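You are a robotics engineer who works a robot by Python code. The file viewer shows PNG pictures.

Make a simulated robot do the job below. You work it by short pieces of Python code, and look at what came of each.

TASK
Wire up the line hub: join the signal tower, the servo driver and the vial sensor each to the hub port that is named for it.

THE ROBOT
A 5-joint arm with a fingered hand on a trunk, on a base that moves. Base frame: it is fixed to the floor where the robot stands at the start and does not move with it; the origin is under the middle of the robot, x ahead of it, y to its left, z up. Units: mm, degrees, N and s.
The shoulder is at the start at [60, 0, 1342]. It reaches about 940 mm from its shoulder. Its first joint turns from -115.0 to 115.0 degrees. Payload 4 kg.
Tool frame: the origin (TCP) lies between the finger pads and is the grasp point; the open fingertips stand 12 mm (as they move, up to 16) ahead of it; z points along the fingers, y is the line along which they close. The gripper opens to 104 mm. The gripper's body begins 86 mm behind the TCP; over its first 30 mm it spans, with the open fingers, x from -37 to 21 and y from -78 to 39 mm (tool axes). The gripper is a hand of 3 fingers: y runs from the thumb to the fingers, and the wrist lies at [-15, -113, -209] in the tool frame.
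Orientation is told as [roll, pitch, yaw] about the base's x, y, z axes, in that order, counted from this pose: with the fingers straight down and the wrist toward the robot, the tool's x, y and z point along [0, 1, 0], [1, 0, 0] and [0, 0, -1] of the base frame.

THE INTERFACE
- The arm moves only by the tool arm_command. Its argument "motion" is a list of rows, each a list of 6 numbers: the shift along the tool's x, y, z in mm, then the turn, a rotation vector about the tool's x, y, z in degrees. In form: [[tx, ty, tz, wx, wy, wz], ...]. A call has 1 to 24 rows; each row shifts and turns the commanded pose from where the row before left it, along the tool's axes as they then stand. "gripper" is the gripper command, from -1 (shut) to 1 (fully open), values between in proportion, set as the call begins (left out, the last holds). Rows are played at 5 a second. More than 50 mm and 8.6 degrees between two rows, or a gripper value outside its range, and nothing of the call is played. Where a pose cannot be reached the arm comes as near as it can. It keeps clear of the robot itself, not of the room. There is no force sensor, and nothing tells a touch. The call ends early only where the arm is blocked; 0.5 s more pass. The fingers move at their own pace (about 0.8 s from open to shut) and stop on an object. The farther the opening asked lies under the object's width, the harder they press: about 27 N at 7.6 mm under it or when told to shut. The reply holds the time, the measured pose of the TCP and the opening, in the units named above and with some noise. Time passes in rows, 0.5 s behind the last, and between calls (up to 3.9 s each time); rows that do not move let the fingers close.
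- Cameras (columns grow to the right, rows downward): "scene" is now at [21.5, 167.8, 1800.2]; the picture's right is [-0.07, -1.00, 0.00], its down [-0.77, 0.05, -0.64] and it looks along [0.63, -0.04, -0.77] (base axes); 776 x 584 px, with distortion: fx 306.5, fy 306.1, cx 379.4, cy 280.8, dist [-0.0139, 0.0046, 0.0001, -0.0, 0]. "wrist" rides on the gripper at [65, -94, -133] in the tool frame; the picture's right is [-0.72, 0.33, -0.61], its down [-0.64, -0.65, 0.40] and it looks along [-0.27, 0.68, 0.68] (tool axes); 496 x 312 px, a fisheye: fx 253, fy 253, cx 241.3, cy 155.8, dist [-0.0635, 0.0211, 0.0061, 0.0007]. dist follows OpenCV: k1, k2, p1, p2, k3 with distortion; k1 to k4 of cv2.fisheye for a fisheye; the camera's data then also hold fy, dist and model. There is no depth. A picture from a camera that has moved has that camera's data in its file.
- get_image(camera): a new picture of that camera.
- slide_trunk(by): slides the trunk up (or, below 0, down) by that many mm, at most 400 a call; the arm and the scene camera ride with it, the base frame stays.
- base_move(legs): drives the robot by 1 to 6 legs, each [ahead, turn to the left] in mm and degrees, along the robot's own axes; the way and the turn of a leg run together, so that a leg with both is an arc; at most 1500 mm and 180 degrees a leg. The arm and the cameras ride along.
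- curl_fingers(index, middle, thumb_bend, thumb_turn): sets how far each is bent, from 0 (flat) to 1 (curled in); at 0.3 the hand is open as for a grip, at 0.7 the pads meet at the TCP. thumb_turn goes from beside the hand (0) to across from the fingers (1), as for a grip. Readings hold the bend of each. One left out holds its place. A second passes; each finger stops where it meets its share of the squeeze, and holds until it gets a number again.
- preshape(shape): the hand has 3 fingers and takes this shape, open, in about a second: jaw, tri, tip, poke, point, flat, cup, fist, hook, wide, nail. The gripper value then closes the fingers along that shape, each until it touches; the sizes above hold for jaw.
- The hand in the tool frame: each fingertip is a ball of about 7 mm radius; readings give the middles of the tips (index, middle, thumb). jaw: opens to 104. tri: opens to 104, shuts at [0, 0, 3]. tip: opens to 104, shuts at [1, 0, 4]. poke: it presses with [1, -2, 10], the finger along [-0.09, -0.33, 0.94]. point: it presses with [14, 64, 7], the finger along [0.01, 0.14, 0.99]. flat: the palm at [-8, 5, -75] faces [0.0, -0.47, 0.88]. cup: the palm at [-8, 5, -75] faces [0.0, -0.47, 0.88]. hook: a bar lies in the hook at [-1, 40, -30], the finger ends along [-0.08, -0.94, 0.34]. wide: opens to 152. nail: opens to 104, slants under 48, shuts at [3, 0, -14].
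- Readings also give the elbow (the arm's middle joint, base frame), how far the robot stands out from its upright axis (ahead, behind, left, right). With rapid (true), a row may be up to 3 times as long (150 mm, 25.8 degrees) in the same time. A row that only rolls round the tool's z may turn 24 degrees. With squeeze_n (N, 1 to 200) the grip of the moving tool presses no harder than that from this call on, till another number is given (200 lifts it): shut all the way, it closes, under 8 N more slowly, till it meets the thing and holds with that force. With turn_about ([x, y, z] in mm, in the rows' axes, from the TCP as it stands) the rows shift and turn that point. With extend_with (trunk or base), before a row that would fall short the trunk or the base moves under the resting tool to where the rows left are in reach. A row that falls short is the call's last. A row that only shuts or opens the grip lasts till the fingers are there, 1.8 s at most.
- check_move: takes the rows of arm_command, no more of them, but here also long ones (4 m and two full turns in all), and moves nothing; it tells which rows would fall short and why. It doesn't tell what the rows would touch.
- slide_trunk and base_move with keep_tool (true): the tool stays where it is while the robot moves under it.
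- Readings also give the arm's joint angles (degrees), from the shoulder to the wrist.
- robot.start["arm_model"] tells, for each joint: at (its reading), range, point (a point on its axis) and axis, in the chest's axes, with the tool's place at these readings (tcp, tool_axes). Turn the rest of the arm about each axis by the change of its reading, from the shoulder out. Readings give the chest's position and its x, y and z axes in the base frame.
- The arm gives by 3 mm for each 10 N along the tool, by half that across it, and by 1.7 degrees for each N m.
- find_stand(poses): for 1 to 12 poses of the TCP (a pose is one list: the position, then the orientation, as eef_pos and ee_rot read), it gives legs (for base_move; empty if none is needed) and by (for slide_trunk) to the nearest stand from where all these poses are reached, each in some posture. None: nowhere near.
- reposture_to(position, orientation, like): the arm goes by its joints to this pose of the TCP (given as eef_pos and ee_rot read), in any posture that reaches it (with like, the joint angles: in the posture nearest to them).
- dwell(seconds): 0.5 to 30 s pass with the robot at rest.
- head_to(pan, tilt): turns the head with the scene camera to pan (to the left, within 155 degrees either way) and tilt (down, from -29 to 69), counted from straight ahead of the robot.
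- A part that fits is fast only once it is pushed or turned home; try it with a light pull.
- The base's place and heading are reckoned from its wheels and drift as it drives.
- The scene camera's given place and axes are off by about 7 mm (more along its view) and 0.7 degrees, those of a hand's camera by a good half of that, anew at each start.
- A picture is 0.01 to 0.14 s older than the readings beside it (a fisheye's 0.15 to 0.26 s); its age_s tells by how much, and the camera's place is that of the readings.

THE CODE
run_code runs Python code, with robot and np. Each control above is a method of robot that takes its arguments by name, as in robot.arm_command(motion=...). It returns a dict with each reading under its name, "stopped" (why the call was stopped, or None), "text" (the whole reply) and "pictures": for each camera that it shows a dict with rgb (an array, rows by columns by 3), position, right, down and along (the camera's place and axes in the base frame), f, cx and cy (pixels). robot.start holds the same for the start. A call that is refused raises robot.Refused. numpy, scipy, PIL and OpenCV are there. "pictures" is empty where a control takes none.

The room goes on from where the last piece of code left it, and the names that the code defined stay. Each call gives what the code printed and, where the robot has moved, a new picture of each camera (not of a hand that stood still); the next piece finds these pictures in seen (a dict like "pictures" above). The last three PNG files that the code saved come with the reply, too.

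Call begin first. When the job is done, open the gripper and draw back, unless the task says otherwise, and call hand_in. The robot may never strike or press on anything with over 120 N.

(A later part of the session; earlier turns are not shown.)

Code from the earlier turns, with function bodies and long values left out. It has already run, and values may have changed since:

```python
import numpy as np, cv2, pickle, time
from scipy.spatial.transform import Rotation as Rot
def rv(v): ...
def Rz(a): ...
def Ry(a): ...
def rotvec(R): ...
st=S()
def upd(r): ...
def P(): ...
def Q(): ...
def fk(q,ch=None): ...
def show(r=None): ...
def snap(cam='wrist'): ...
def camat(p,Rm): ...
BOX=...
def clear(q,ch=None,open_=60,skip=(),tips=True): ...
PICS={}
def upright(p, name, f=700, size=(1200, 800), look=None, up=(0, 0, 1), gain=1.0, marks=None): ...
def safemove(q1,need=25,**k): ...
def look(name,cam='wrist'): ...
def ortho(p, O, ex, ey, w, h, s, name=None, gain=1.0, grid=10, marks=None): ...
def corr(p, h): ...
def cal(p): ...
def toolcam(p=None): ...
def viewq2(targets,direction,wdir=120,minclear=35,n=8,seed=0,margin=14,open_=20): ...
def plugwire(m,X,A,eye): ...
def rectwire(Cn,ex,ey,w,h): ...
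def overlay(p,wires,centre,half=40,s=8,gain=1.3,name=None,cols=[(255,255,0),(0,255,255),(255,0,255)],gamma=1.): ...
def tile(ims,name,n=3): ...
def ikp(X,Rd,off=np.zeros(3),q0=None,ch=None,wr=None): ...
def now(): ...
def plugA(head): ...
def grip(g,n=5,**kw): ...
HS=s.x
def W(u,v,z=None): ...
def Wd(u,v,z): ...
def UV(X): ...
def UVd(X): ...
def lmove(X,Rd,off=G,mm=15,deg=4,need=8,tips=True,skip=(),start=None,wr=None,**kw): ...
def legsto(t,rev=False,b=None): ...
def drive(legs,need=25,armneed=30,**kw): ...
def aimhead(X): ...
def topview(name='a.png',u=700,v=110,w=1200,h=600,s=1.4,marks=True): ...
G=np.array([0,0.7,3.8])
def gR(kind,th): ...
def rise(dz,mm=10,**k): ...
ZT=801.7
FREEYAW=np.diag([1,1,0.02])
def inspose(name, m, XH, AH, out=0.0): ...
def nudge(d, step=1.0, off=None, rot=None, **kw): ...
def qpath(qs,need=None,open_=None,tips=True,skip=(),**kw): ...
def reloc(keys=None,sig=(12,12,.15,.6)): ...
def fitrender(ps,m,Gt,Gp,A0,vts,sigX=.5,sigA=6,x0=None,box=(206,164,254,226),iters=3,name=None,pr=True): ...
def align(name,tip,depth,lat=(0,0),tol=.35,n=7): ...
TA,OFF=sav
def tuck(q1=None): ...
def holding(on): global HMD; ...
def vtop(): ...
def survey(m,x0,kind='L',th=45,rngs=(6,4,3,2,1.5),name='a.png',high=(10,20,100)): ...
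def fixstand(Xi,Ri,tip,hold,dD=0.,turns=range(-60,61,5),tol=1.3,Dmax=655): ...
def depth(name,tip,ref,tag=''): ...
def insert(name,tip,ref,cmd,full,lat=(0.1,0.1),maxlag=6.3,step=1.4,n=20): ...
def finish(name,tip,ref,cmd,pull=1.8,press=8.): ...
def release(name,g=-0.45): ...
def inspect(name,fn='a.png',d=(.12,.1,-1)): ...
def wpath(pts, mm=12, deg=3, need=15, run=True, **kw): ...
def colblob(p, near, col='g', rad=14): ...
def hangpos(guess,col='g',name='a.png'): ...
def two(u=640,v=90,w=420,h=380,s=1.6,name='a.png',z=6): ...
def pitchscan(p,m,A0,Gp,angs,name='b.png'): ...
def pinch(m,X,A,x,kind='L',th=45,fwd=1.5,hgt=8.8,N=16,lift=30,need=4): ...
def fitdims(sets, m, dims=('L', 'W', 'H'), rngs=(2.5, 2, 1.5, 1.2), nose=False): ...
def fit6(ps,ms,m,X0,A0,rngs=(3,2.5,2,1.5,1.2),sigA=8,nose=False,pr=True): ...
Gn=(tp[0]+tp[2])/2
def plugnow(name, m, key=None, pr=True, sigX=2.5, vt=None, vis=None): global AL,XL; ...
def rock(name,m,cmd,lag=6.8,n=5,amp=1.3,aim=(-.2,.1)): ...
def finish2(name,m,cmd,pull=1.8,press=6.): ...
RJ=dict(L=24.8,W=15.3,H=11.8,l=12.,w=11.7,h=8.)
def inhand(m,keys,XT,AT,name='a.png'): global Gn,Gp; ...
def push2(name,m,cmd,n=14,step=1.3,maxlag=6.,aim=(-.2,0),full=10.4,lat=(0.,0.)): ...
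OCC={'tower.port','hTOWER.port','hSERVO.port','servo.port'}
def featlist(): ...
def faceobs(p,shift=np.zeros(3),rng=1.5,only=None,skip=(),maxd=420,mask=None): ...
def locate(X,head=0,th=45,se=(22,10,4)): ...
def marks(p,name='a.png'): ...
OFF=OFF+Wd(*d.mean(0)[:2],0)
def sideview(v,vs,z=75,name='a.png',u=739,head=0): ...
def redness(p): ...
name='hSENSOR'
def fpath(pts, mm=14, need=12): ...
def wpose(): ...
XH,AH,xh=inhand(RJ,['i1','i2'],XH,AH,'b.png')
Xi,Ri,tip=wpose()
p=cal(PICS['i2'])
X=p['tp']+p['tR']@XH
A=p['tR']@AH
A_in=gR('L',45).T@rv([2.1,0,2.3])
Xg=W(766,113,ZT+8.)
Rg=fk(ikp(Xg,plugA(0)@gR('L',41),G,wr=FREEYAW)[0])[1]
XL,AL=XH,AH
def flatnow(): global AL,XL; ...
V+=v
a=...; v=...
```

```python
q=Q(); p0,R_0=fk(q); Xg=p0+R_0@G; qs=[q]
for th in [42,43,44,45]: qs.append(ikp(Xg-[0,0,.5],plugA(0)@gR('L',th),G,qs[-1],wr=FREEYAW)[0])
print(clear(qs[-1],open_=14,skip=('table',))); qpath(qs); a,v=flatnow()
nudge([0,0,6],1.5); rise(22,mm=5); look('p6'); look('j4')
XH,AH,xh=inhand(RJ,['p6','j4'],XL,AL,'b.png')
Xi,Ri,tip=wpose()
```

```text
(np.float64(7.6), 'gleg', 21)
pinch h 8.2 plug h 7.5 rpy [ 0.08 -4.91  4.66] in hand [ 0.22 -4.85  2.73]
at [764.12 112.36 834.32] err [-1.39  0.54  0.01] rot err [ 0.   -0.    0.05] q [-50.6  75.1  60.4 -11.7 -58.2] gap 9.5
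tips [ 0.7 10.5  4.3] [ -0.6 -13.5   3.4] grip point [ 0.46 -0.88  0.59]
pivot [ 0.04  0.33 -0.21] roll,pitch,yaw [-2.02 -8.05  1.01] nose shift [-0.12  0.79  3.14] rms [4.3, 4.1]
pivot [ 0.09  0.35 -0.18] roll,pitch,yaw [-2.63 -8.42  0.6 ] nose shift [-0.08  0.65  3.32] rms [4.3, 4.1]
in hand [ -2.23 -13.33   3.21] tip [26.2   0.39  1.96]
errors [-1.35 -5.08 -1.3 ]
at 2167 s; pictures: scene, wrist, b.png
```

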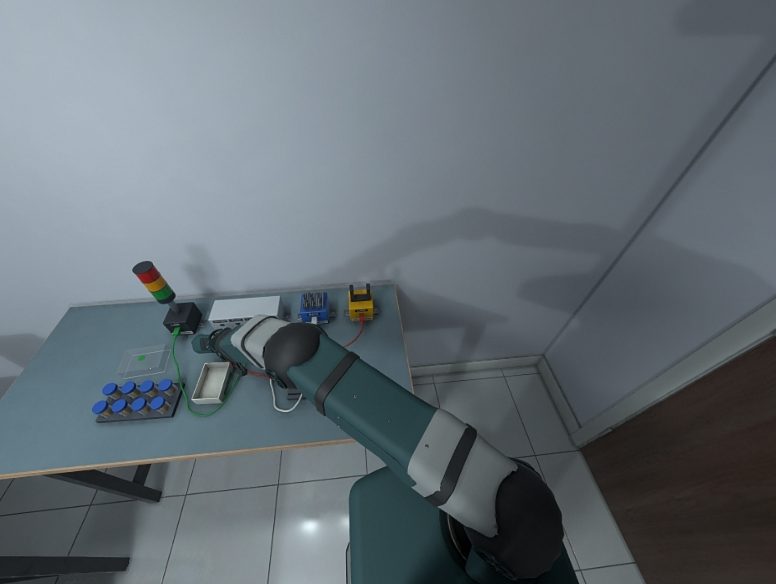

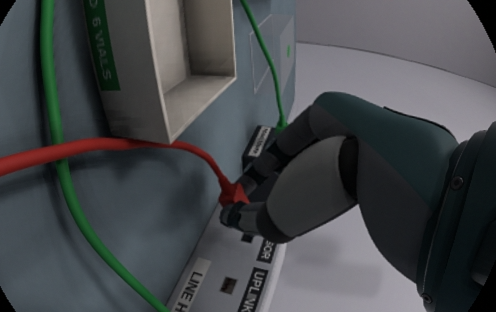

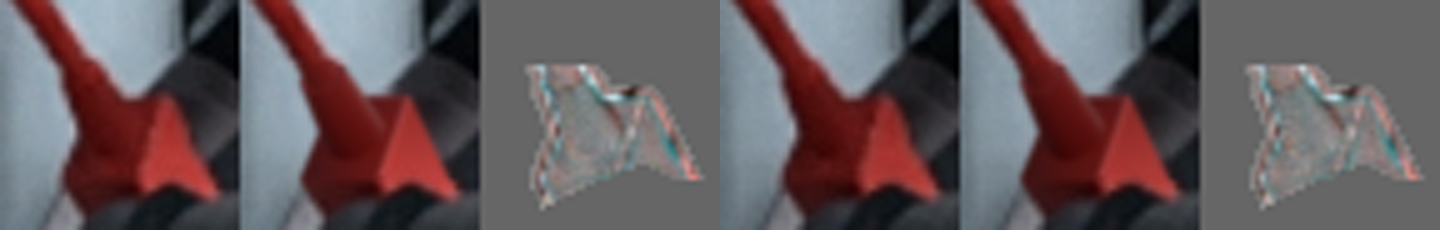

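```python
def wpose(w=.55):
    Xi,Ri,tip=inspose(name,RJ,XH,AH,0); q,dp,de=ikp(Xi+Wd(3,0,0),Ri,tip,wr=np.diag([1.5,w,2.])@Rz(TA).T); print('errors',UVd(de)); return Xi,fk(q)[1],tip
Xi,Ri,tip=wpose()
lmove(Xi+Wd(-18,0,8),Ri,off=tip,mm=4,deg=1.5,need=4,tips=False); look('i1')
lmove(Xi+Wd(-8,0,0),Ri,off=tip,mm=3,need=4,tips=False); look('i2')
reloc(['i1','i2'])
for k in ['i1','i2']: inhand(RJ,[k],XH,AH,'b.png')
XH2,AH2,xh=inhand(RJ,['i1','i2'],XH,AH,'b.png')
```

```text
errors [-0.82 -6.4  -0.8 ]
at [791.55 111.87 848.95] err [ 0.68 -1.18  0.95] rot err [0.22 0.41 0.53] q [-50.1  74.3  57.2  -4.7 -49.6] gap 9.5
at [801.4  114.6  839.46] err [ 0.52  1.55 -0.54] rot err [0.09 0.32 0.37] q [-49.7  77.2  52.7  -3.1 -49.9] gap 9.5
localize du,dv,dz,dyaw [-1.23 -1.16 -0.02 -0.3 ] feat [['tower.name', 'hUPLINK.port'], ['tower.name', 'hUPLINK.port']] res px 0.21 TA 10.19 OFF [-6.   19.83  0.07]
localize2 du,dv,dz,dyaw [ 1.11  0.51 -0.01  0.19] sd [0.45 0.31 0.14 0.1 ] n [140, 135] med [0.1, 0.12] TA 10.38 OFF [-4.45 17.89  0.06]
tips [ 0.7 10.5  4.3] [ -0.6 -13.5   3.4] grip point [ 0.39 -0.35  0.76]
pivot [-0.29  0.48  0.06] roll,pitch,yaw [-0.53 -0.3   0.65] nose shift [-0.28  0.74  0.18] rms [4.2]
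pivot [-0.29  0.39  0.14] roll,pitch,yaw [-0.78 -0.62  0.29] nose shift [-0.29  0.5   0.4 ] rms [4.2]
in hand [ -3.02 -13.96   3.42] tip [25.82  0.53  2.28]
tips [ 0.7 10.5  4.3] [ -0.6 -13.5   3.4] grip point [ 0.39 -0.35  0.76]
pivot [ 0.31  0.32 -0.04] roll,pitch,yaw [-2.62 -1.26 -1.46] nose shift [ 0.31 -0.31  0.5 ] rms [4.0]
pivot [0.29 0.28 0.  ] roll,pitch,yaw [-2.85 -1.42 -1.66] nose shift [ 0.29 -0.44  0.61] rms [4.0]
in hand [ -4.84 -14.85   1.25] tip [26.39 -0.36  2.65]
tips [ 0.7 10.5  4.3] [ -0.6 -13.5   3.4] grip point [ 0.39 -0.35  0.76]
pivot [0.15 0.27 0.03] roll,pitch,yaw [-1.7  -1.28 -1.31] nose shift [ 0.16 -0.3   0.58] rms [3.9, 4.4]
pivot [0.11 0.26 0.04] roll,pitch,yaw [-1.59 -1.19 -1.21] nose shift [ 0.12 -0.26  0.54] rms [3.9, 4.4]
in hand [ -3.64 -14.58   1.85] tip [26.22 -0.2   2.54]
at 2172 s; pictures: scene, wrist, b.png
```

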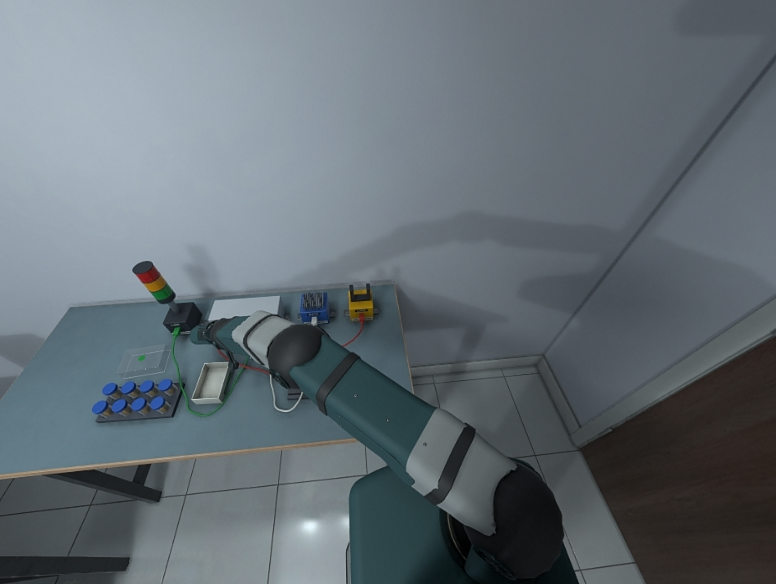

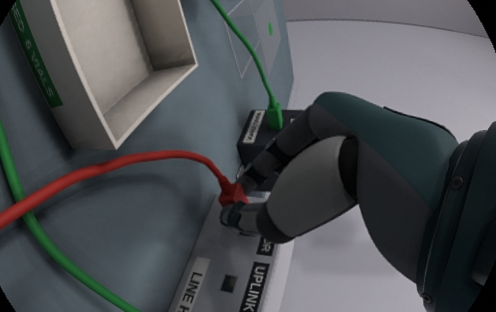

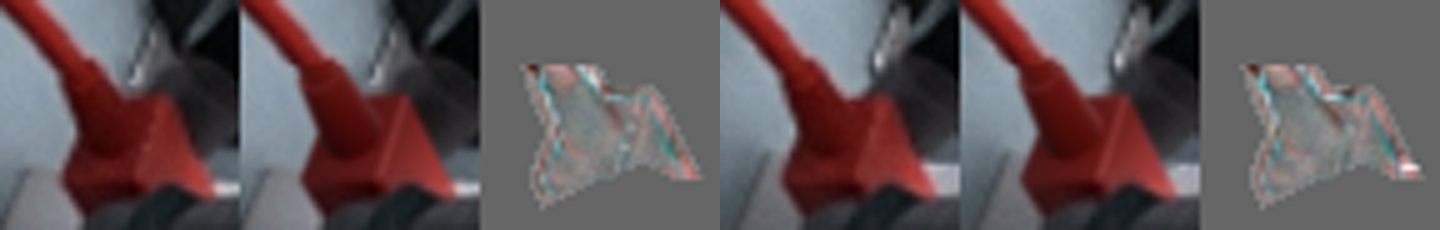

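```python
XH=(XH+2*XH2)/3; AH=Rot.from_matrix([AH,AH2]).mean([1,2]).as_matrix()
tip=gR('L',45).T@np.array([26.2,0.2,2.35]); XH=tip-AH@[RJ['L']/2+RJ['l'],0,0]
e,ref=align(name,tip,-2.,lat=(0.,0.))
REF0=ref; XL,AL=XH,AH; cmd=e[0]
for i in range(5):
    c=np.clip((np.array([0,0.15*i])-e[1:])*.6,-.7,.7); nudge([1.3,c[0],c[1]],.7,tip); cmd+=1.3; print('cmd %.1f'%cmd,end=' '); t,r,a,e=plugnow(name,RJ,sigX=1.5)
tile([overlay(toolcam(p),[],G,half=40,s=7,gain=1.6,gamma=.8) for p in (ref,PICS['adv'])],'a.png')
```

```text
aligned in 6 [-2.07 -0.13 -0.09]
cmd -0.8 nose [-2.2  1.1 -0.1] rear [-38.7   1.6  -5.1] rpy [ 0.8 -7.8 -0.7] hand [-1.7  0.6  0.5] thumb [-0.9 -0.1] gap 9.4
cmd 0.5 nose [-2.1  1.  -0.6] rear [-38.5   1.4  -5.8] rpy [ 0.9 -8.2 -0.5] hand [-1.7  0.4  0. ] thumb [-0.9 -0. ] gap 9.4
cmd 1.8 nose [ 2.3 -1.9 -2.7] rear [-34.3   1.8  -5. ] rpy [ 3.5 -3.8 -5.7] hand [ 4.  -1.2  0.7] thumb [-1.  -3.7] gap 5.5
cmd 3.1 nose [ 1.  -0.8 -0.1] rear [-35.    4.   -6.2] rpy [-0.2 -9.4 -7.6] hand [ 4.4 -0.8  0.2] thumb [-1.2 -4. ] gap 5.4
cmd 4.4 nose [ 3.5 -0.6 -0.3] rear [-32.5   5.2  -5.3] rpy [-0.8 -7.8 -9.2] hand [ 7.2 -0.3  0.9] thumb [-1.4 -4.7] gap 5.5
at 2186 s; pictures: scene, wrist, a.png
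```

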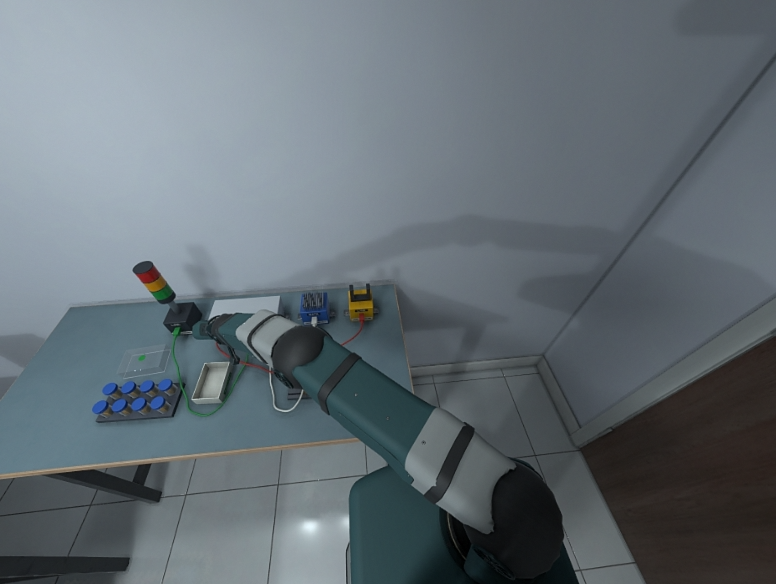

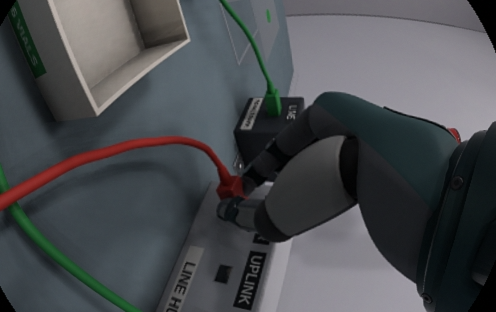

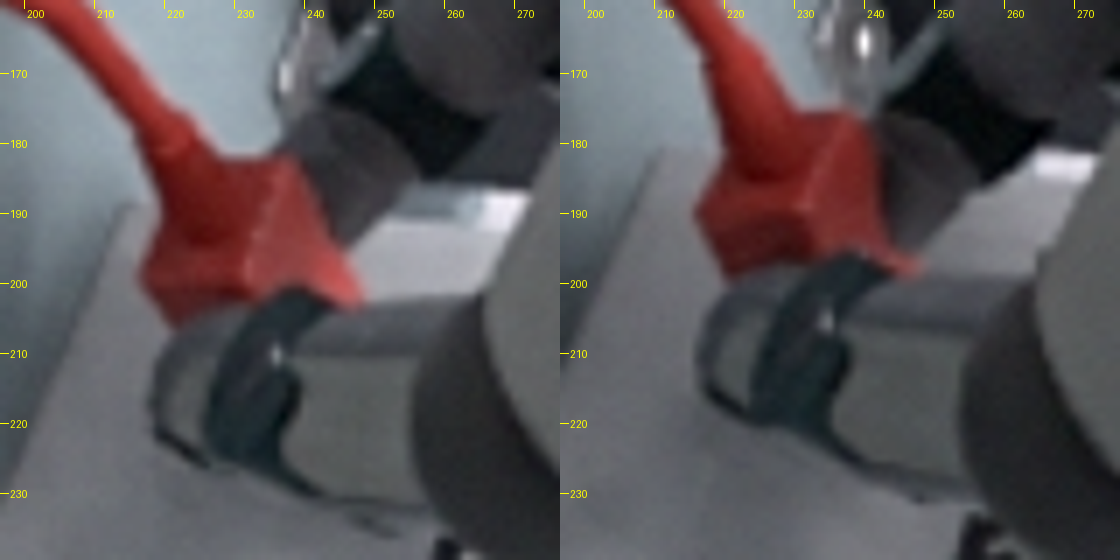

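```python
print(st.r['text'][:1500])
print('al',PICS['al']['r']['fingertips'],PICS['al']['r']['bend'])
print(clear(Q(),open_=12),clear(Q(),open_=12,tips=False))
p=cal(PICS['adv']); X=p['tp']+p['tR']@XL; A=p['tR']@AL
tile([overlay(p,[plugwire(RJ,X,A,p['position']),rectwire(Xi,Wd(0,1,0),np.array([0,0,1.]),13.1,9)],X,half=45,s=7,gain=1.8,gamma=.8),overlay(p,[],X,half=45,s=7,gain=1.8,gamma=.8)],'a.png')
```

```text
t: 2185.7
eef_pos: [751.8, 273.7, 843.3]
ee_rot: [-37.9, -2.6, 97.3]
finger_gap: 5.5
shape: fingers
bend: [0.69, 1.0, 0.65, 1.0]
fingertips: [[0.7, 9.6, 3.9], [-8.9, -7.0, -58.0], [4.1, -10.7, 1.5]]
joint angles: [-48.8, 79.2, 0.0, 48.4, 0.0, -0.6, -50.1]
elbow: [497.0, -125.1, 1196.4]
trunk travel left (down, up): [-683.0, 307.0]
robot x, y, heading: [262.6, -427.6, 10.4]
stands out: [620.0, 286.0, 643.0, 326.0]
chest position: [262.6, -426.9, 1168.7]
chest axes: [[0.9834, 0.1817, 0.0008], [-0.1817, 0.9834, -0.0002], [-0.0008, 0.0001, 1.0]]
head pan, tilt: [-5.6, 47.0]
al [[0.7, 10.5, 4.3], [-8.9, -7.0, -58.0], [-0.1, -14.5, 3.2]] [0.67, 1.0, 0.65, 1.0]
(np.float64(7.9), 'hub', 0) (np.float64(18.0), 'hub', 8)
at 2186 s; pictures: a.png
```

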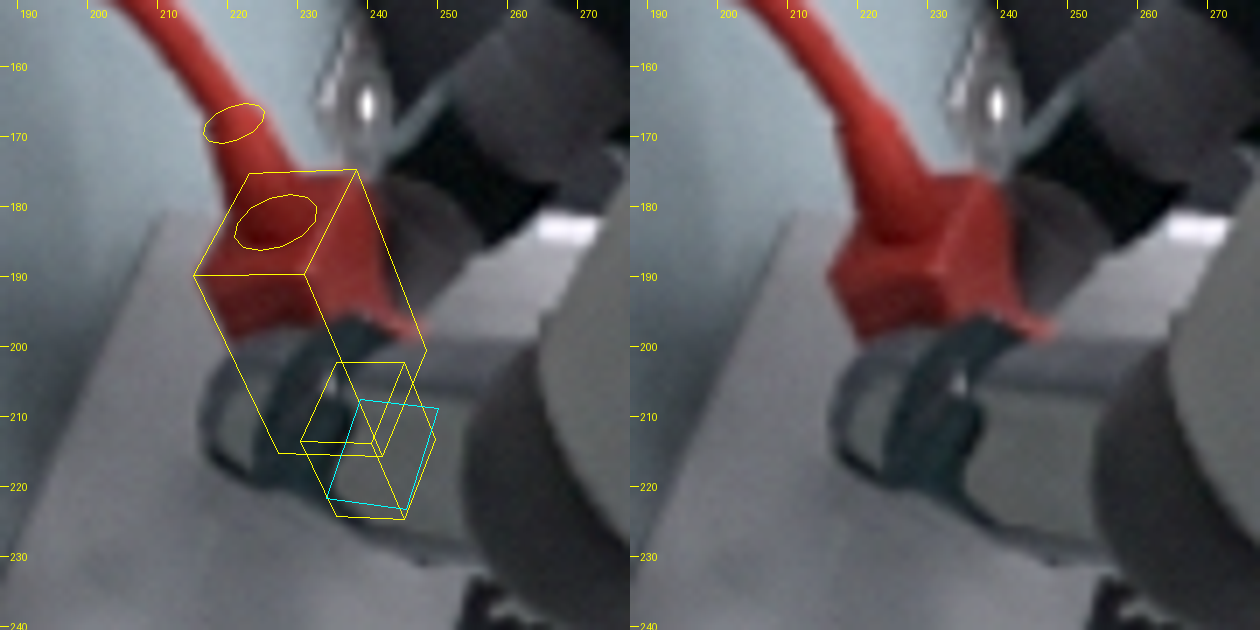

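```python
for d in [[-1.5,-1.2,.8],[-1.2,-1.2,.8],[-.6,-1.2,1.]]:
    nudge(d,.6,tip); t,r,a,e=plugnow(name,RJ,sigX=1.5)
print(st.r['fingertips'])
overlay(toolcam(PICS['adv']),[],G,half=40,s=7,gain=1.8,gamma=.8,name='a.png')
```

```text
nose [ 4.1 -0.7  0.1] rear [-32.1   4.3  -4.3] rpy [-1.  -6.8 -7.8] hand [ 7.2 -1.   1.5] thumb [-0.9 -3.9] gap 5.6
nose [ 4.  -0.8  0.1] rear [-32.4   2.6  -3.8] rpy [-1.1 -6.1 -5.4] hand [ 6.2 -2.1  1.6] thumb [ 0.1 -3.2] gap 5.5
nose [ 4.3 -1.1  0.4] rear [-32.3   1.2  -2.6] rpy [-1.1 -4.7 -3.7] hand [ 5.9 -3.   2.2] thumb [ 0.8 -2.9] gap 5.5
[[1.1, 10.6, 3.5], [-8.9, -7.0, -58.0], [0.8, -10.5, 1.8]]
at 2190 s; pictures: scene, wrist, a.png
```

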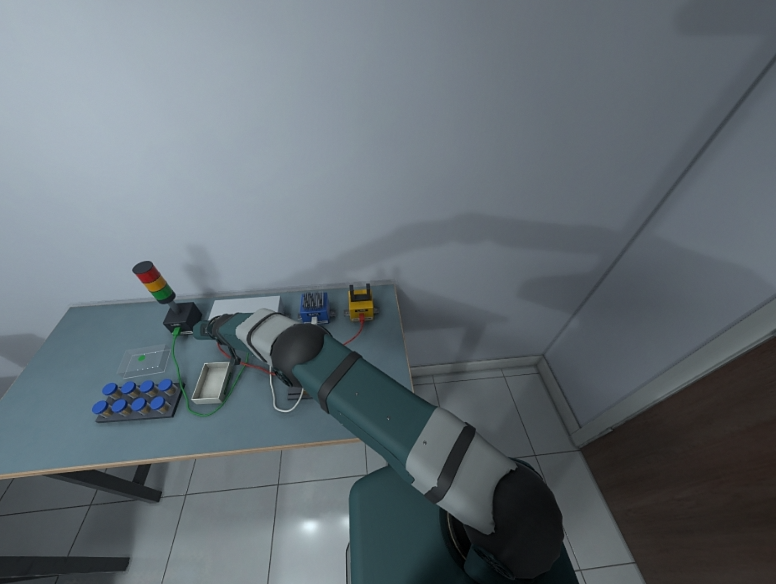

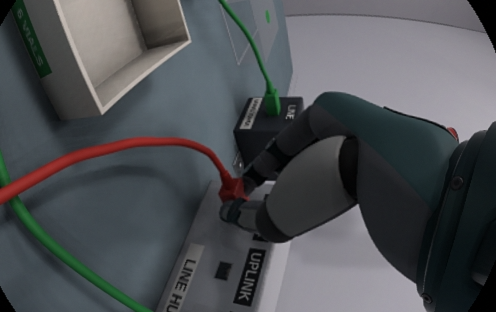

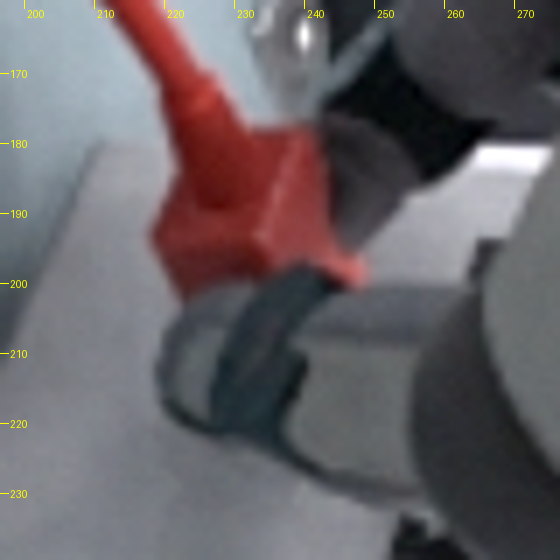

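```python
for i in range(3):
    c=np.clip((np.array([-.3,0])-r[1:])*.8,-1.2,1.2); nudge([.4,c[0],c[1]],.6,tip); t,r,a,e=plugnow(name,RJ,sigX=1.5)
    if np.abs(r[1:]-[-.3,0]).max()<.6: break
cmd=e[0]+1.
cmd,t=push2(name,RJ,cmd,n=7,maxlag=5.)
print(st.r['fingertips'])
overlay(toolcam(PICS['adv']),[],G,half=40,s=7,gain=1.8,gamma=.8,name='a.png')
```

```text
nose [ 4.8 -0.6  0.3] rear [-31.9   0.8  -2. ] rpy [-1.3 -3.6 -2.2] hand [ 6.3 -3.4  2.7] thumb [ 0.8 -2.9] gap 5.5
nose [ 4.9 -0.7  0.2] rear [-31.9   0.   -0.5] rpy [-1.  -1.1 -1.1] hand [ 6.2 -4.1  3.8] thumb [ 1.  -2.9] gap 5.6
cmd 8.5 nose [ 5.6 -0.3 -0.2] rear [-31.2   0.3   0.2] rpy [-1.2  0.7 -0.9] hand [ 6.6 -4.2  4.4] thumb [ 1.  -2.9] gap 5.6
cmd 9.8 nose [ 5.9 -0.1 -0.2] rear [-30.9   0.4   0.5] rpy [-0.8  1.1 -0.9] hand [ 7.  -4.2  4.7] thumb [ 1. -3.] gap 5.6
cmd 11.1 nose [ 6.3  0.7 -0.9] rear [-30.5   0.3   0.2] rpy [-0.4  1.7  0.6] hand [ 7.8 -4.3  4.6] thumb [ 0.8 -3.1] gap 5.6
cmd 12.4 nose [ 6.7  0.3 -0.5] rear [-30.1   0.2  -0. ] rpy [-0.6  0.8  0.2] hand [ 8.2 -4.5  4.5] thumb [ 0.7 -3.1] gap 5.6
cmd 13.7 nose [ 6.3 -0.1 -0.1] rear [-30.5  -0.2  -0.1] rpy [-1.3  0.   0.1] hand [ 8.1 -4.7  4.5] thumb [ 0.7 -3.2] gap 5.6
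cmd 13.7 nose [ 6.9 -0.1 -0.3] rear [-29.9   0.1  -0. ] rpy [-1.1  0.5 -0.2] hand [ 8.5 -4.6  4.6] thumb [ 0.6 -3.2] gap 5.6
[[1.1, 10.6, 3.5], [-8.9, -7.0, -58.0], [0.8, -10.5, 1.8]]
at 2200 s; pictures: scene, wrist, a.png
```

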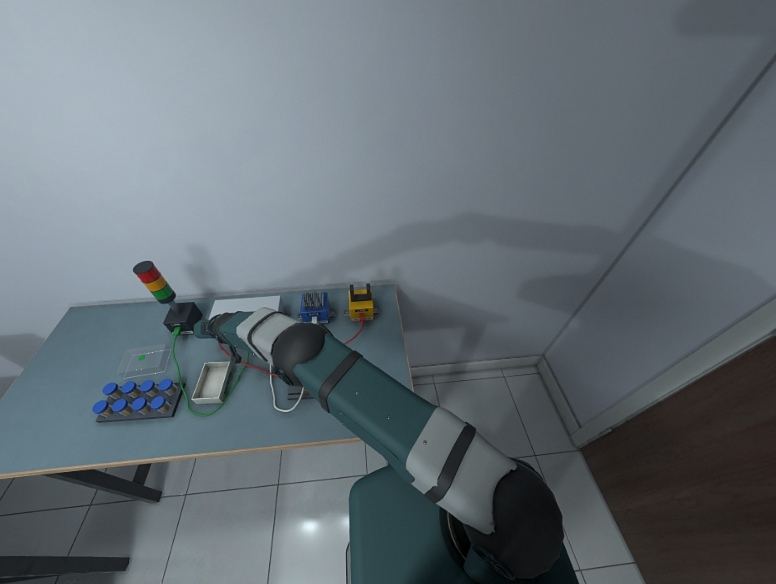

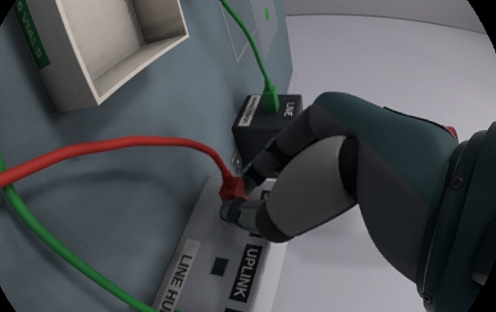

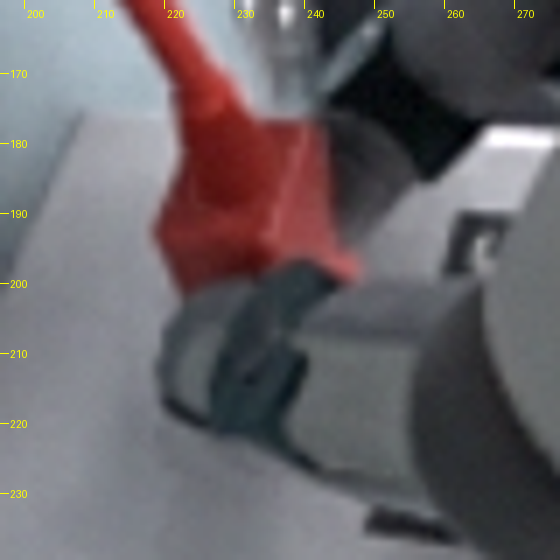

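```python
cmd,t=rock(name,RJ,cmd,lag=6.8,amp=1.2,n=7,aim=(0.,0.))
print(st.r['fingertips'],clear(Q(),open_=11,tips=False))
overlay(toolcam(PICS['adv']),[],G,half=40,s=7,gain=1.8,gamma=.8,name='a.png')
```

```text
cmd 15.4 nose [ 7.6 -0.2 -0.1] rear [-29.2   0.2  -0.5] rpy [-0.9 -0.6 -0.7] hand [ 9.8 -4.9  4.4] thumb [ 0.5 -3.8] gap 5.6
cmd 16.6 nose [ 8.3  0.3 -0.2] rear [-28.5   0.8  -0.9] rpy [-1.6 -1.1 -0.7] hand [11.  -4.5  4.1] thumb [ 0.2 -3.9] gap 5.6
cmd 17.8 nose [10.6  1.3 -1.3] rear [-26.1   0.2   0.3] rpy [-0.5  2.6  1.7] hand [13.5 -5.1  4.8] thumb [ 0.7 -4.1] gap 5.8
cmd 20.3 nose [12.1 -0.2 -0.3] rear [-24.6   0.3  -0.5] rpy [-1.1 -0.3 -0.8] hand [14.9 -5.2  4.4] thumb [ 0.6 -4.2] gap 5.8
cmd 21.7 nose [12.5  0.9 -0.8] rear [-24.3   0.6  -0.4] rpy [-0.3  0.6  0.5] hand [15.4 -5.1  4.5] thumb [ 0.3 -4.3] gap 5.8
cmd 22.2 nose [12.5  0.7 -0.6] rear [-24.3   0.6  -0.5] rpy [-0.9  0.2  0.2] hand [15.6 -5.3  4.6] thumb [ 0.3 -4.3] gap 5.8
cmd 22.4 nose [12.7  0.2 -0.5] rear [-24.1   0.6  -0.5] rpy [-0.9 -0.  -0.7] hand [15.8 -5.5  4.5] thumb [ 0.4 -4.5] gap 5.8
[[0.4, 11.2, 3.5], [-8.9, -7.0, -58.0], [3.3, -10.1, 1.7]] (np.float64(10.2), 'hub', 8)
at 2229 s; pictures: scene, wrist, a.png
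```

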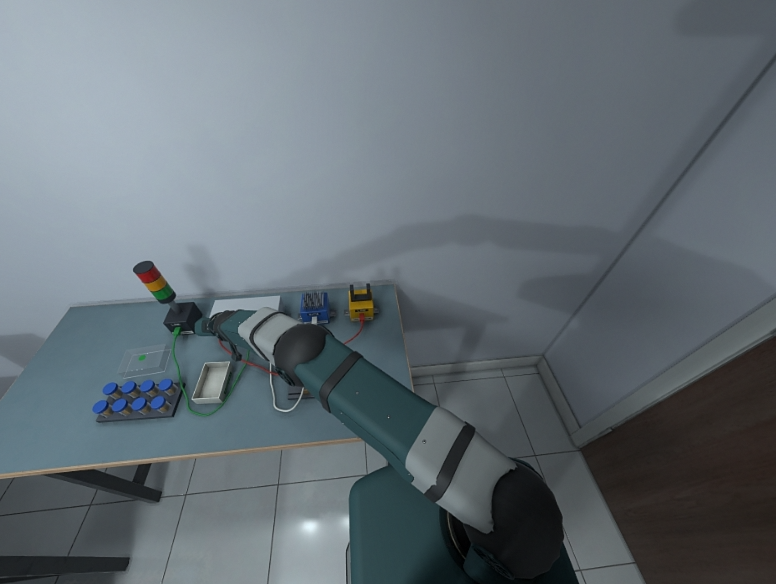

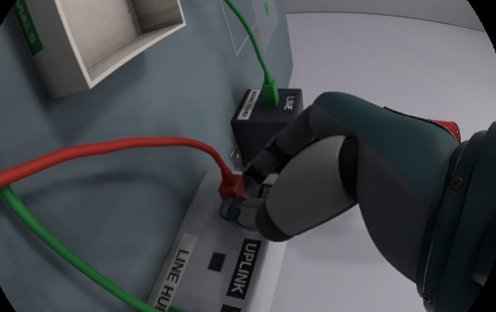

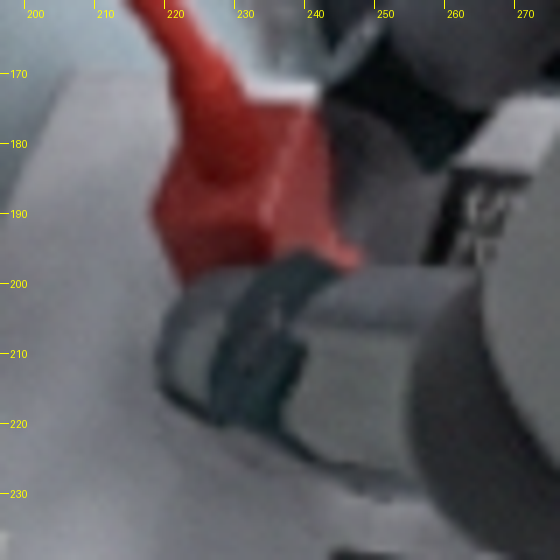

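```python
finish2(name,RJ,cmd,pull=2.8)
grip(-0.4,n=7); holding(False); look('t1')
overlay(toolcam(PICS['t1']),[],G,half=45,s=7,gain=1.8,gamma=.8,name='a.png')
```

```text
unload 15.8 nose [11.9  1.3 -1. ] rear [-24.9   0.2  -0.2] rpy [-0.9  1.3  1.6] hand [14.4 -5.4  4.4] thumb [ 1.3 -4. ] gap 5.9
unload 14.4 nose [11.9  0.7 -0.8] rear [-24.9   0.2  -0.2] rpy [-0.6  1.   0.9] hand [14.1 -5.2  4.2] thumb [ 1.6 -3.8] gap 5.9
pull 11.3 nose [11.4 -0.  -0.5] rear [-25.4  -0.9  -0.1] rpy [-1.6  0.6  1.3] hand [12.7 -5.8  3.7] thumb [ 2.8 -3. ] gap 5.9
press nose [12.2 -0.2 -0.3] rear [-24.6   0.3   0.2] rpy [-2.7  0.9 -0.8] hand [14.7 -5.6  4.7] thumb [ 1.4 -4. ] gap 5.9
rest nose [12.  -0.3  0.1] rear [-24.8   0.2   0.4] rpy [-1.4  0.5 -0.8] hand [13.7 -5.4  4.5] thumb [ 2.  -3.6] gap 5.9
gap 32.2 tips [[0.0, 22.4, 4.1], [-8.8, -4.4, -47.8], [-0.6, -24.3, 3.9]] None
at 2241 s; pictures: scene, wrist, a.png
```

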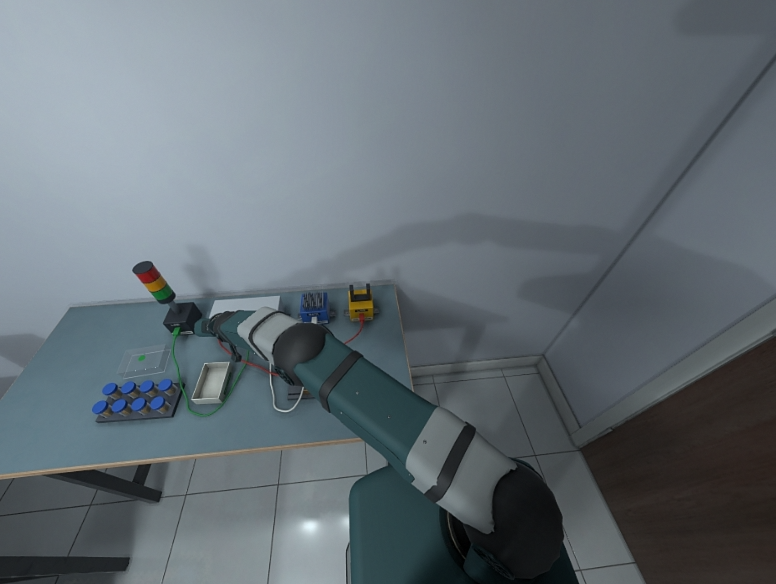

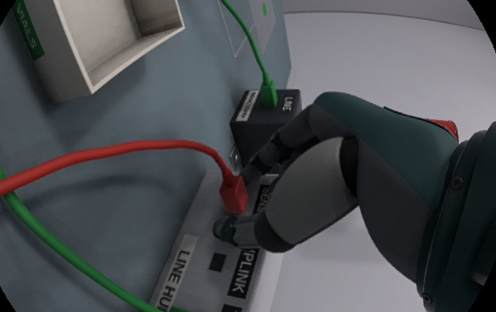

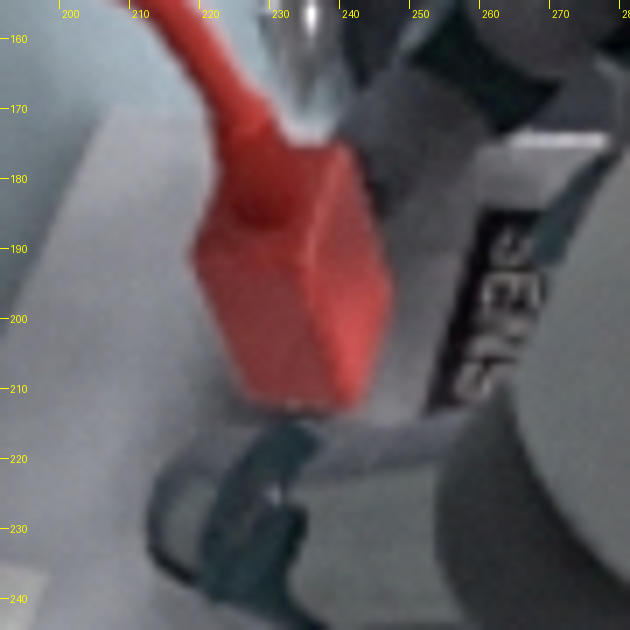

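```python
nudge([-10,2,25],5); rise(60); 
lmove(W(700,80,ZT+230),now()[1],off=G,wr=FREEYAW,need=10)
OCC|={'sensor.port','hSENSOR.port'}; BOX['rplug2']=(772,809,104,122,45); BOX['rarch']=(630,772,-320,115,58)
safemove([-40,40,105,0,0],need=30,open_=26)
upd(robot.slide_trunk(by=170))
tuck(20)
drive([[-115.,0.]])
drive(legsto((60,-280)))
drive(legsto((70,-70)))
drive(legsto((195,-70,5)))
aimhead(W(700,0))
tuck(60)
p=topview('a.png',u=700,v=110,w=1200,h=600,s=1.2)
```

```text
at [788.03 111.42 927.77] err [ 0.65 -0.32 -0.32] rot err [0.   0.05 0.05] q [-48.9  66.4  58.7   1.5 -50. ] gap 32.2
at [ 699.28   81.05 1031.83] err [-0.72  1.05  0.13] rot err [-0.08 -0.13  3.67] q [-52.6  42.5  86.2  -2.1 -50.1] gap 32.2
safemove lift 0 clear 52.3
safemove lift 0 clear 75.4
legs [[-115.0, 0.0]] base clear 31 arm clear 74.0
base [  69.04 -486.9     0.02] wanted [  67.4  -486.36    0.02] None
legs [[0.0, 92.5], [207.1, 0.0]] base clear 104 arm clear 159.1
base [  61.39 -290.61   91.92] wanted [  60.  -280.    92.5] None
legs [[0.0, -4.2], [220.8, 0.0]] base clear 118 arm clear 333.2
base [ 65.7  -70.08  87.72] wanted [ 70.   -70.    87.76] None
legs [[0.0, -87.7], [129.3, 0.0], [0.0, 5.0]] base clear 116 arm clear 47.4
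base [201.87 -73.16   4.02] wanted [195. -70.   5.] None
safemove lift 0 clear 81.7
at 2277 s; pictures: scene, wrist, a.png
```

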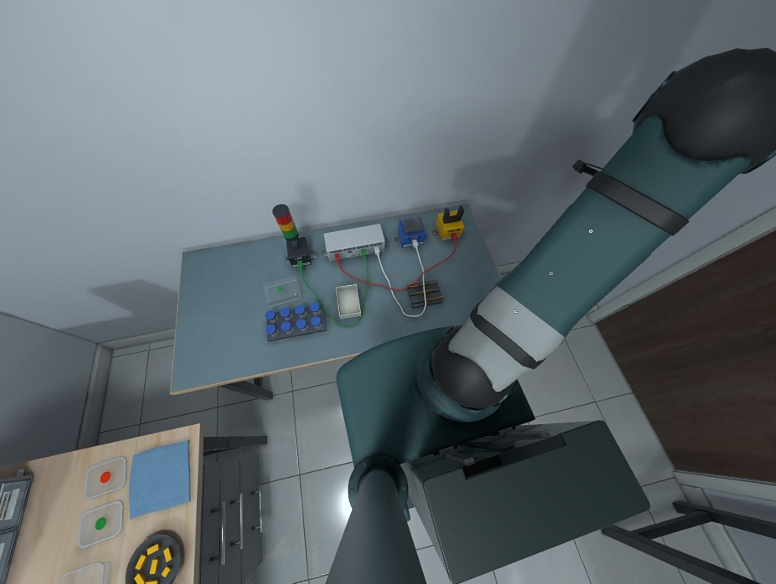

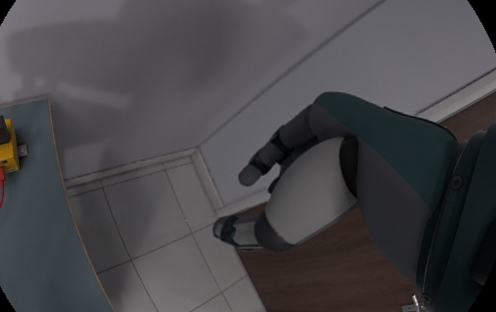

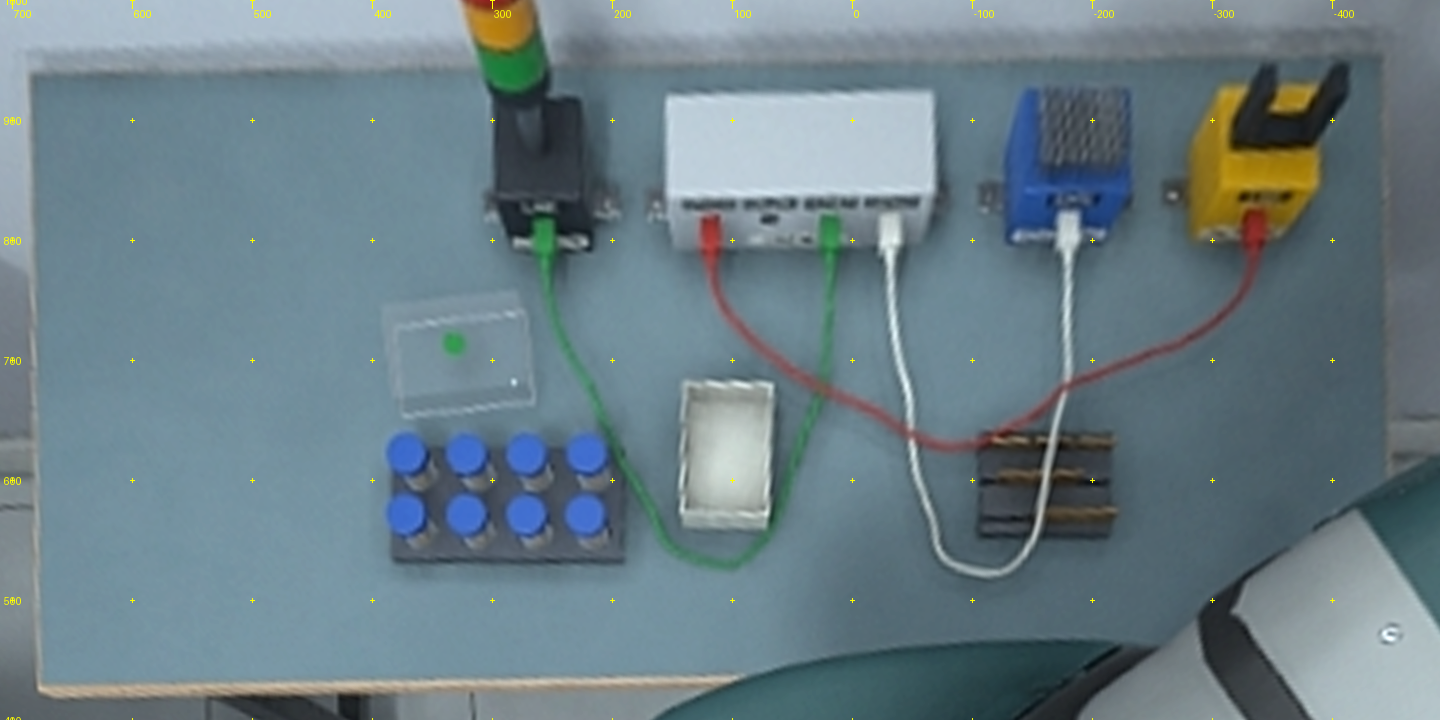

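```python
locate(W(735,110,ZT+165),-25)
pl=cal(PICS['loc'])
q=viewq2([W(809,113,845),W(809,17,845),W(809,-31,845)],Wd(.85,0.,-.5),minclear=45,open_=26); safemove(q,need=25,open_=26); p=cal(look('lab'))
upright(p,'c.png',f=800,size=(1000,450),look=W(809,40,845),gain=1.4)
p1=sideview(150,[246.1],z=95,name='a.png'); im1=[ortho(p1,W(797,v_,846),Wd(0,-1,0),Wd(1,0,0),56,56,7,gain=1.6,grid=4) for v_ in [246.1,113.05,17.05]]
p2=sideview(-130,[-31],z=95,name='a.png'); im2=[ortho(p2,W(797,v_,846),Wd(0,-1,0),Wd(1,0,0),56,56,7,gain=1.4,grid=4) for v_ in [-31,-173.7]]
p3=sideview(-290,[-323],z=95,name='a.png'); im3=[ortho(p3,W(797,-323.1,846),Wd(0,-1,0),Wd(1,0,0),56,56,7,gain=1.5,grid=4)]
tile(im1+im2+im3,'a.png')
q=viewq2([W(605,-160,ZT+25)],Wd(.5,0.,-.85),minclear=50,open_=26); safemove(q,need=25,open_=26); p=cal(look('rack'))
upright(p,'b.png',f=700,size=(800,600),look=W(610,-160,ZT+20),gain=1.4)
```

```text
safemove lift 0 clear 99.0
localize du,dv,dz,dyaw [-13.93   4.65  -0.03   0.45] feat [['tower.name', 'hSENSOR.lab', 'hUPLINK.port', 'hUPLINK.lab', 'hTOWER.lab']] res px 0.11 TA 10.83 OFF [-17.22  13.83   0.03]
localize du,dv,dz,dyaw [ 0.02 -0.   -0.02  0.06] feat [['tower.name', 'hSENSOR.lab', 'hUPLINK.port', 'hUPLINK.lab', 'hTOWER.lab']] res px 0.08 TA 10.89 OFF [-16.97  13.06   0.01]
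localize2 du,dv,dz,dyaw [ 0.22  0.1  -0.01  0.15] sd [0.53 0.47 0.14 0.12] n [240] med [0.08] TA 11.04 OFF [-16.17  11.17  -0.01]
[213.81 -71.11   3.36]
view q [ -9.53  74.6   98.79 -59.36 -68.69] cam [704.68  31.98 936.74] dist 139 px [[149.0, 35.0], [71.0, 181.0], [49.0, 261.0]] (np.float64(44.2), 'hub', 15)
safemove lift 0 clear 44.2
[-17.91  64.57  93.75  21.7  111.45] 0.0 (np.float64(18.8), 'rarch', 0) [ 804.    143.32 1062.95]
safemove lift 5 clear 18.8
[16.13 62.88 98.88 18.24 77.41] 0.0 (np.float64(14.1), 'rarch', 0) [ 804.   -136.7  1062.95]
safemove lift 0 clear 14.1
[33.46 67.69 84.99 27.33 60.09] 0.0 (np.float64(14.1), 'rarch', 0) [ 804.01 -296.68 1062.94]
safemove lift 0 clear 13.7
view q [ 33.09  68.8  118.35  28.18  73.97] cam [ 589.64 -182.83  973.1 ] dist 149 px [[48.0, 34.0]] (np.float64(49.3), 'table', 0)
safemove lift 10 clear 15.6
at 2304 s; pictures: scene, wrist, c.png, a.png, b.png
```

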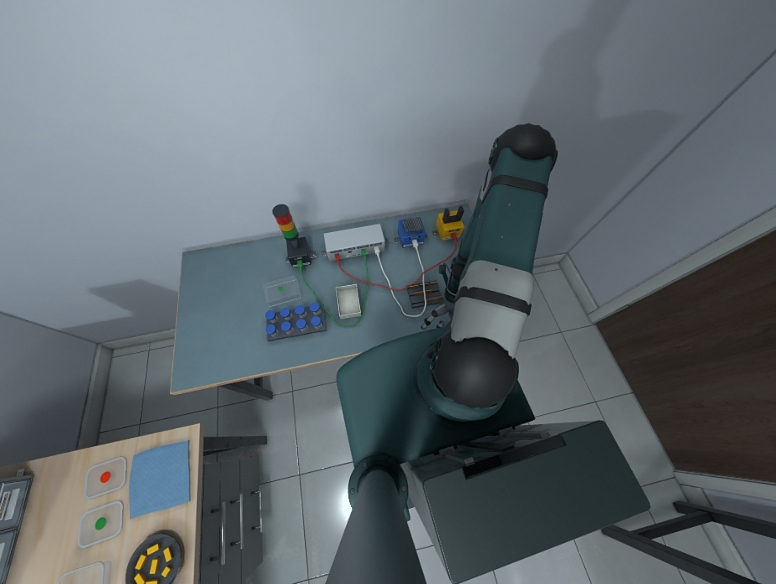

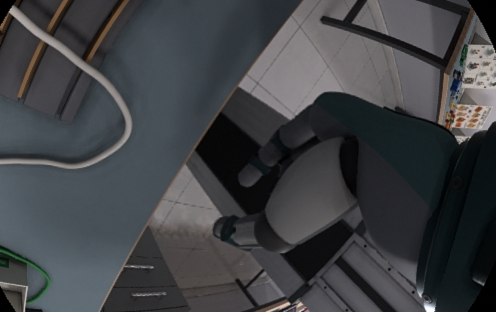

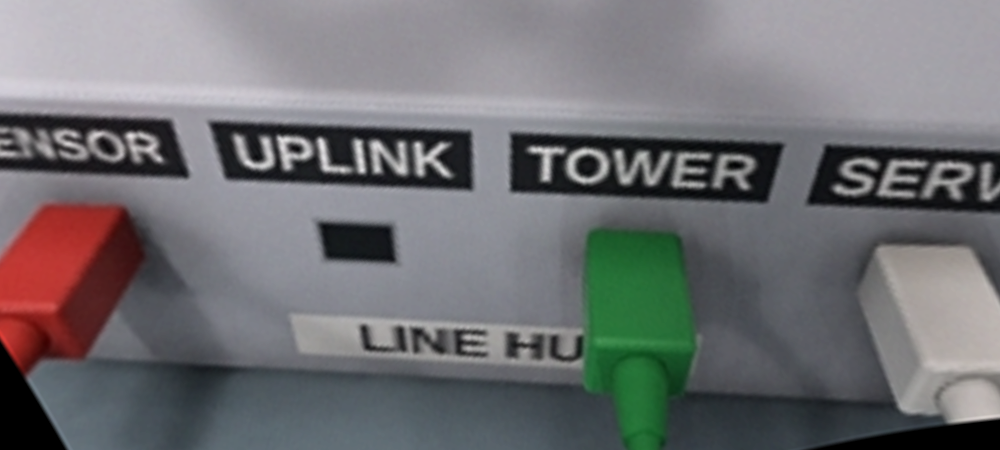

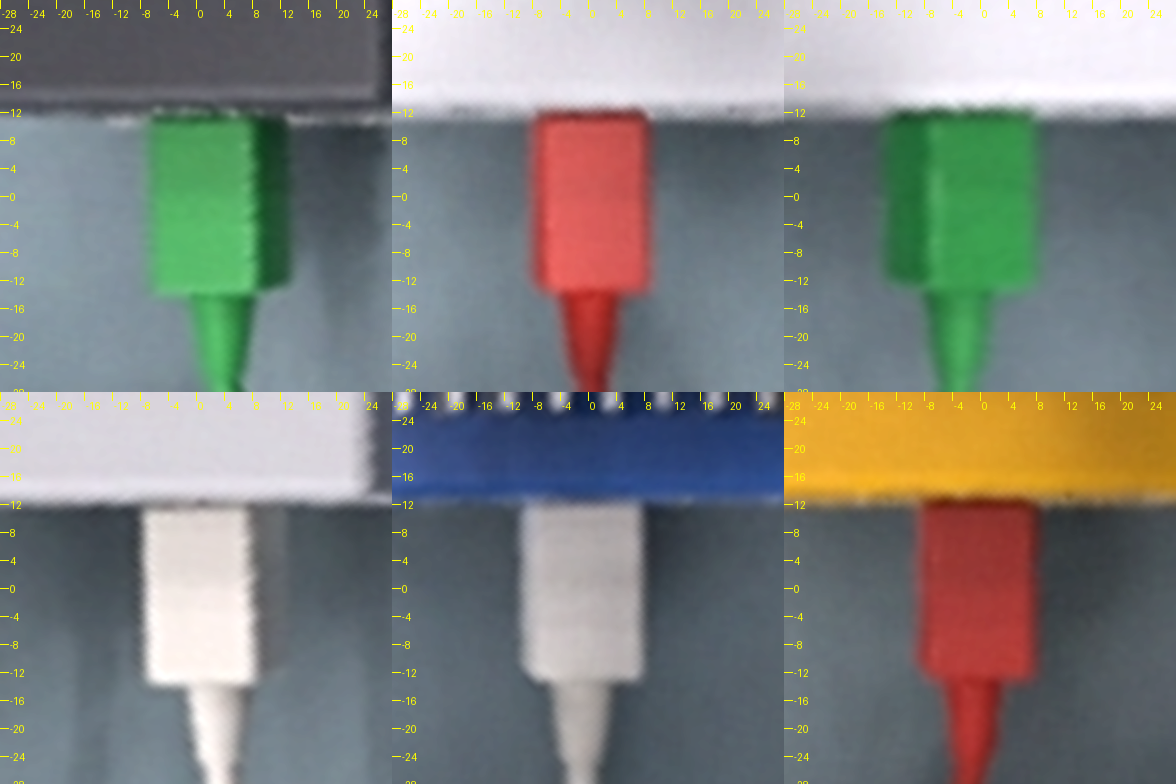

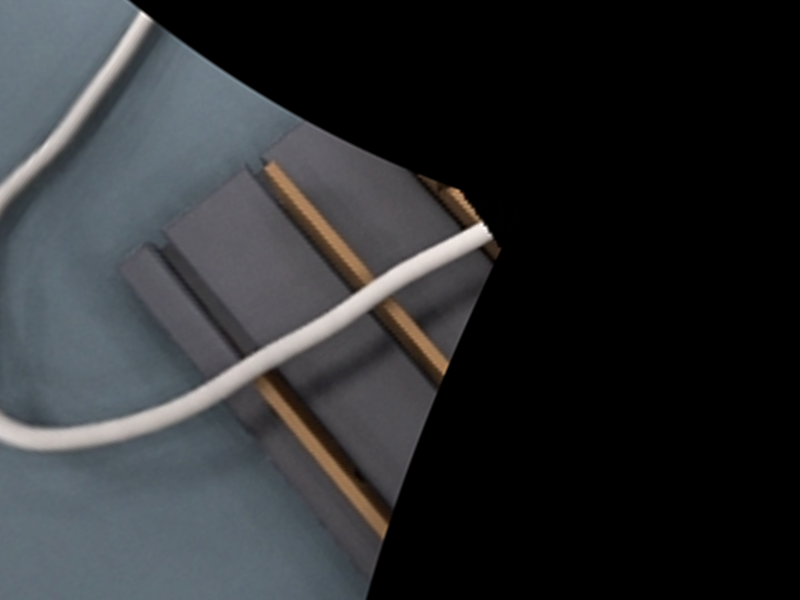

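```python
print(Q(),UV(P()))
p0,Rm=now(); lmove(p0+Rm@G+Wd(60,-20,130),Rm,off=G,wr=FREEYAW,mm=15,need=20)
tuck(60)
grip(1.0,n=6)
aimhead(W(680,20))
pn=corr(snap('scene'),HS)
imn=ortho(pn,W(660,80,ZT+20),Wd(0,-1,0),Wd(1,0,0),760,330,1.9,gain=1.25,grid=50)
TAs,OFFs=TA,OFF.copy(); TA,OFF=10.6,np.zeros(3)
im0=ortho(corr(robot.start['pictures']['scene'],HS),W(660,80,ZT+20),Wd(0,-1,0),Wd(1,0,0),760,330,1.9,gain=1.25,grid=50)
TA,OFF=TAs,OFFs
tile([im0,imn],'a.png',n=1); show()
```

```text
[ 32.9  68.7 118.2  28.6  73.9] [ 456.08 -125.5   876.81]
at [ 515.36 -144.39 1005.45] err [ 0.61 -1.15  1.02] rot err [ 0.04 -0.13  2.95] q [ 30.2  47.7 119.8  47.9  73.7] gap 32.2
safemove lift 0 clear 133.2
gap 103.9 tips [[0.3, 58.0, 1.6], [-9.2, -3.5, -46.7], [0.1, -58.2, 1.6]] None
t 2313.1 P [684.4, -408.1, 1176.2] rot [0.1, 2.0, -45.4] gap 103.9 q [ 59.9  30.3 104.7   9.9   0.1] base [207.3, -17.7, 14.4] chest [203.8, -16.4, 1339.6] stopped None
at 2313 s; pictures: scene, wrist, a.png
```

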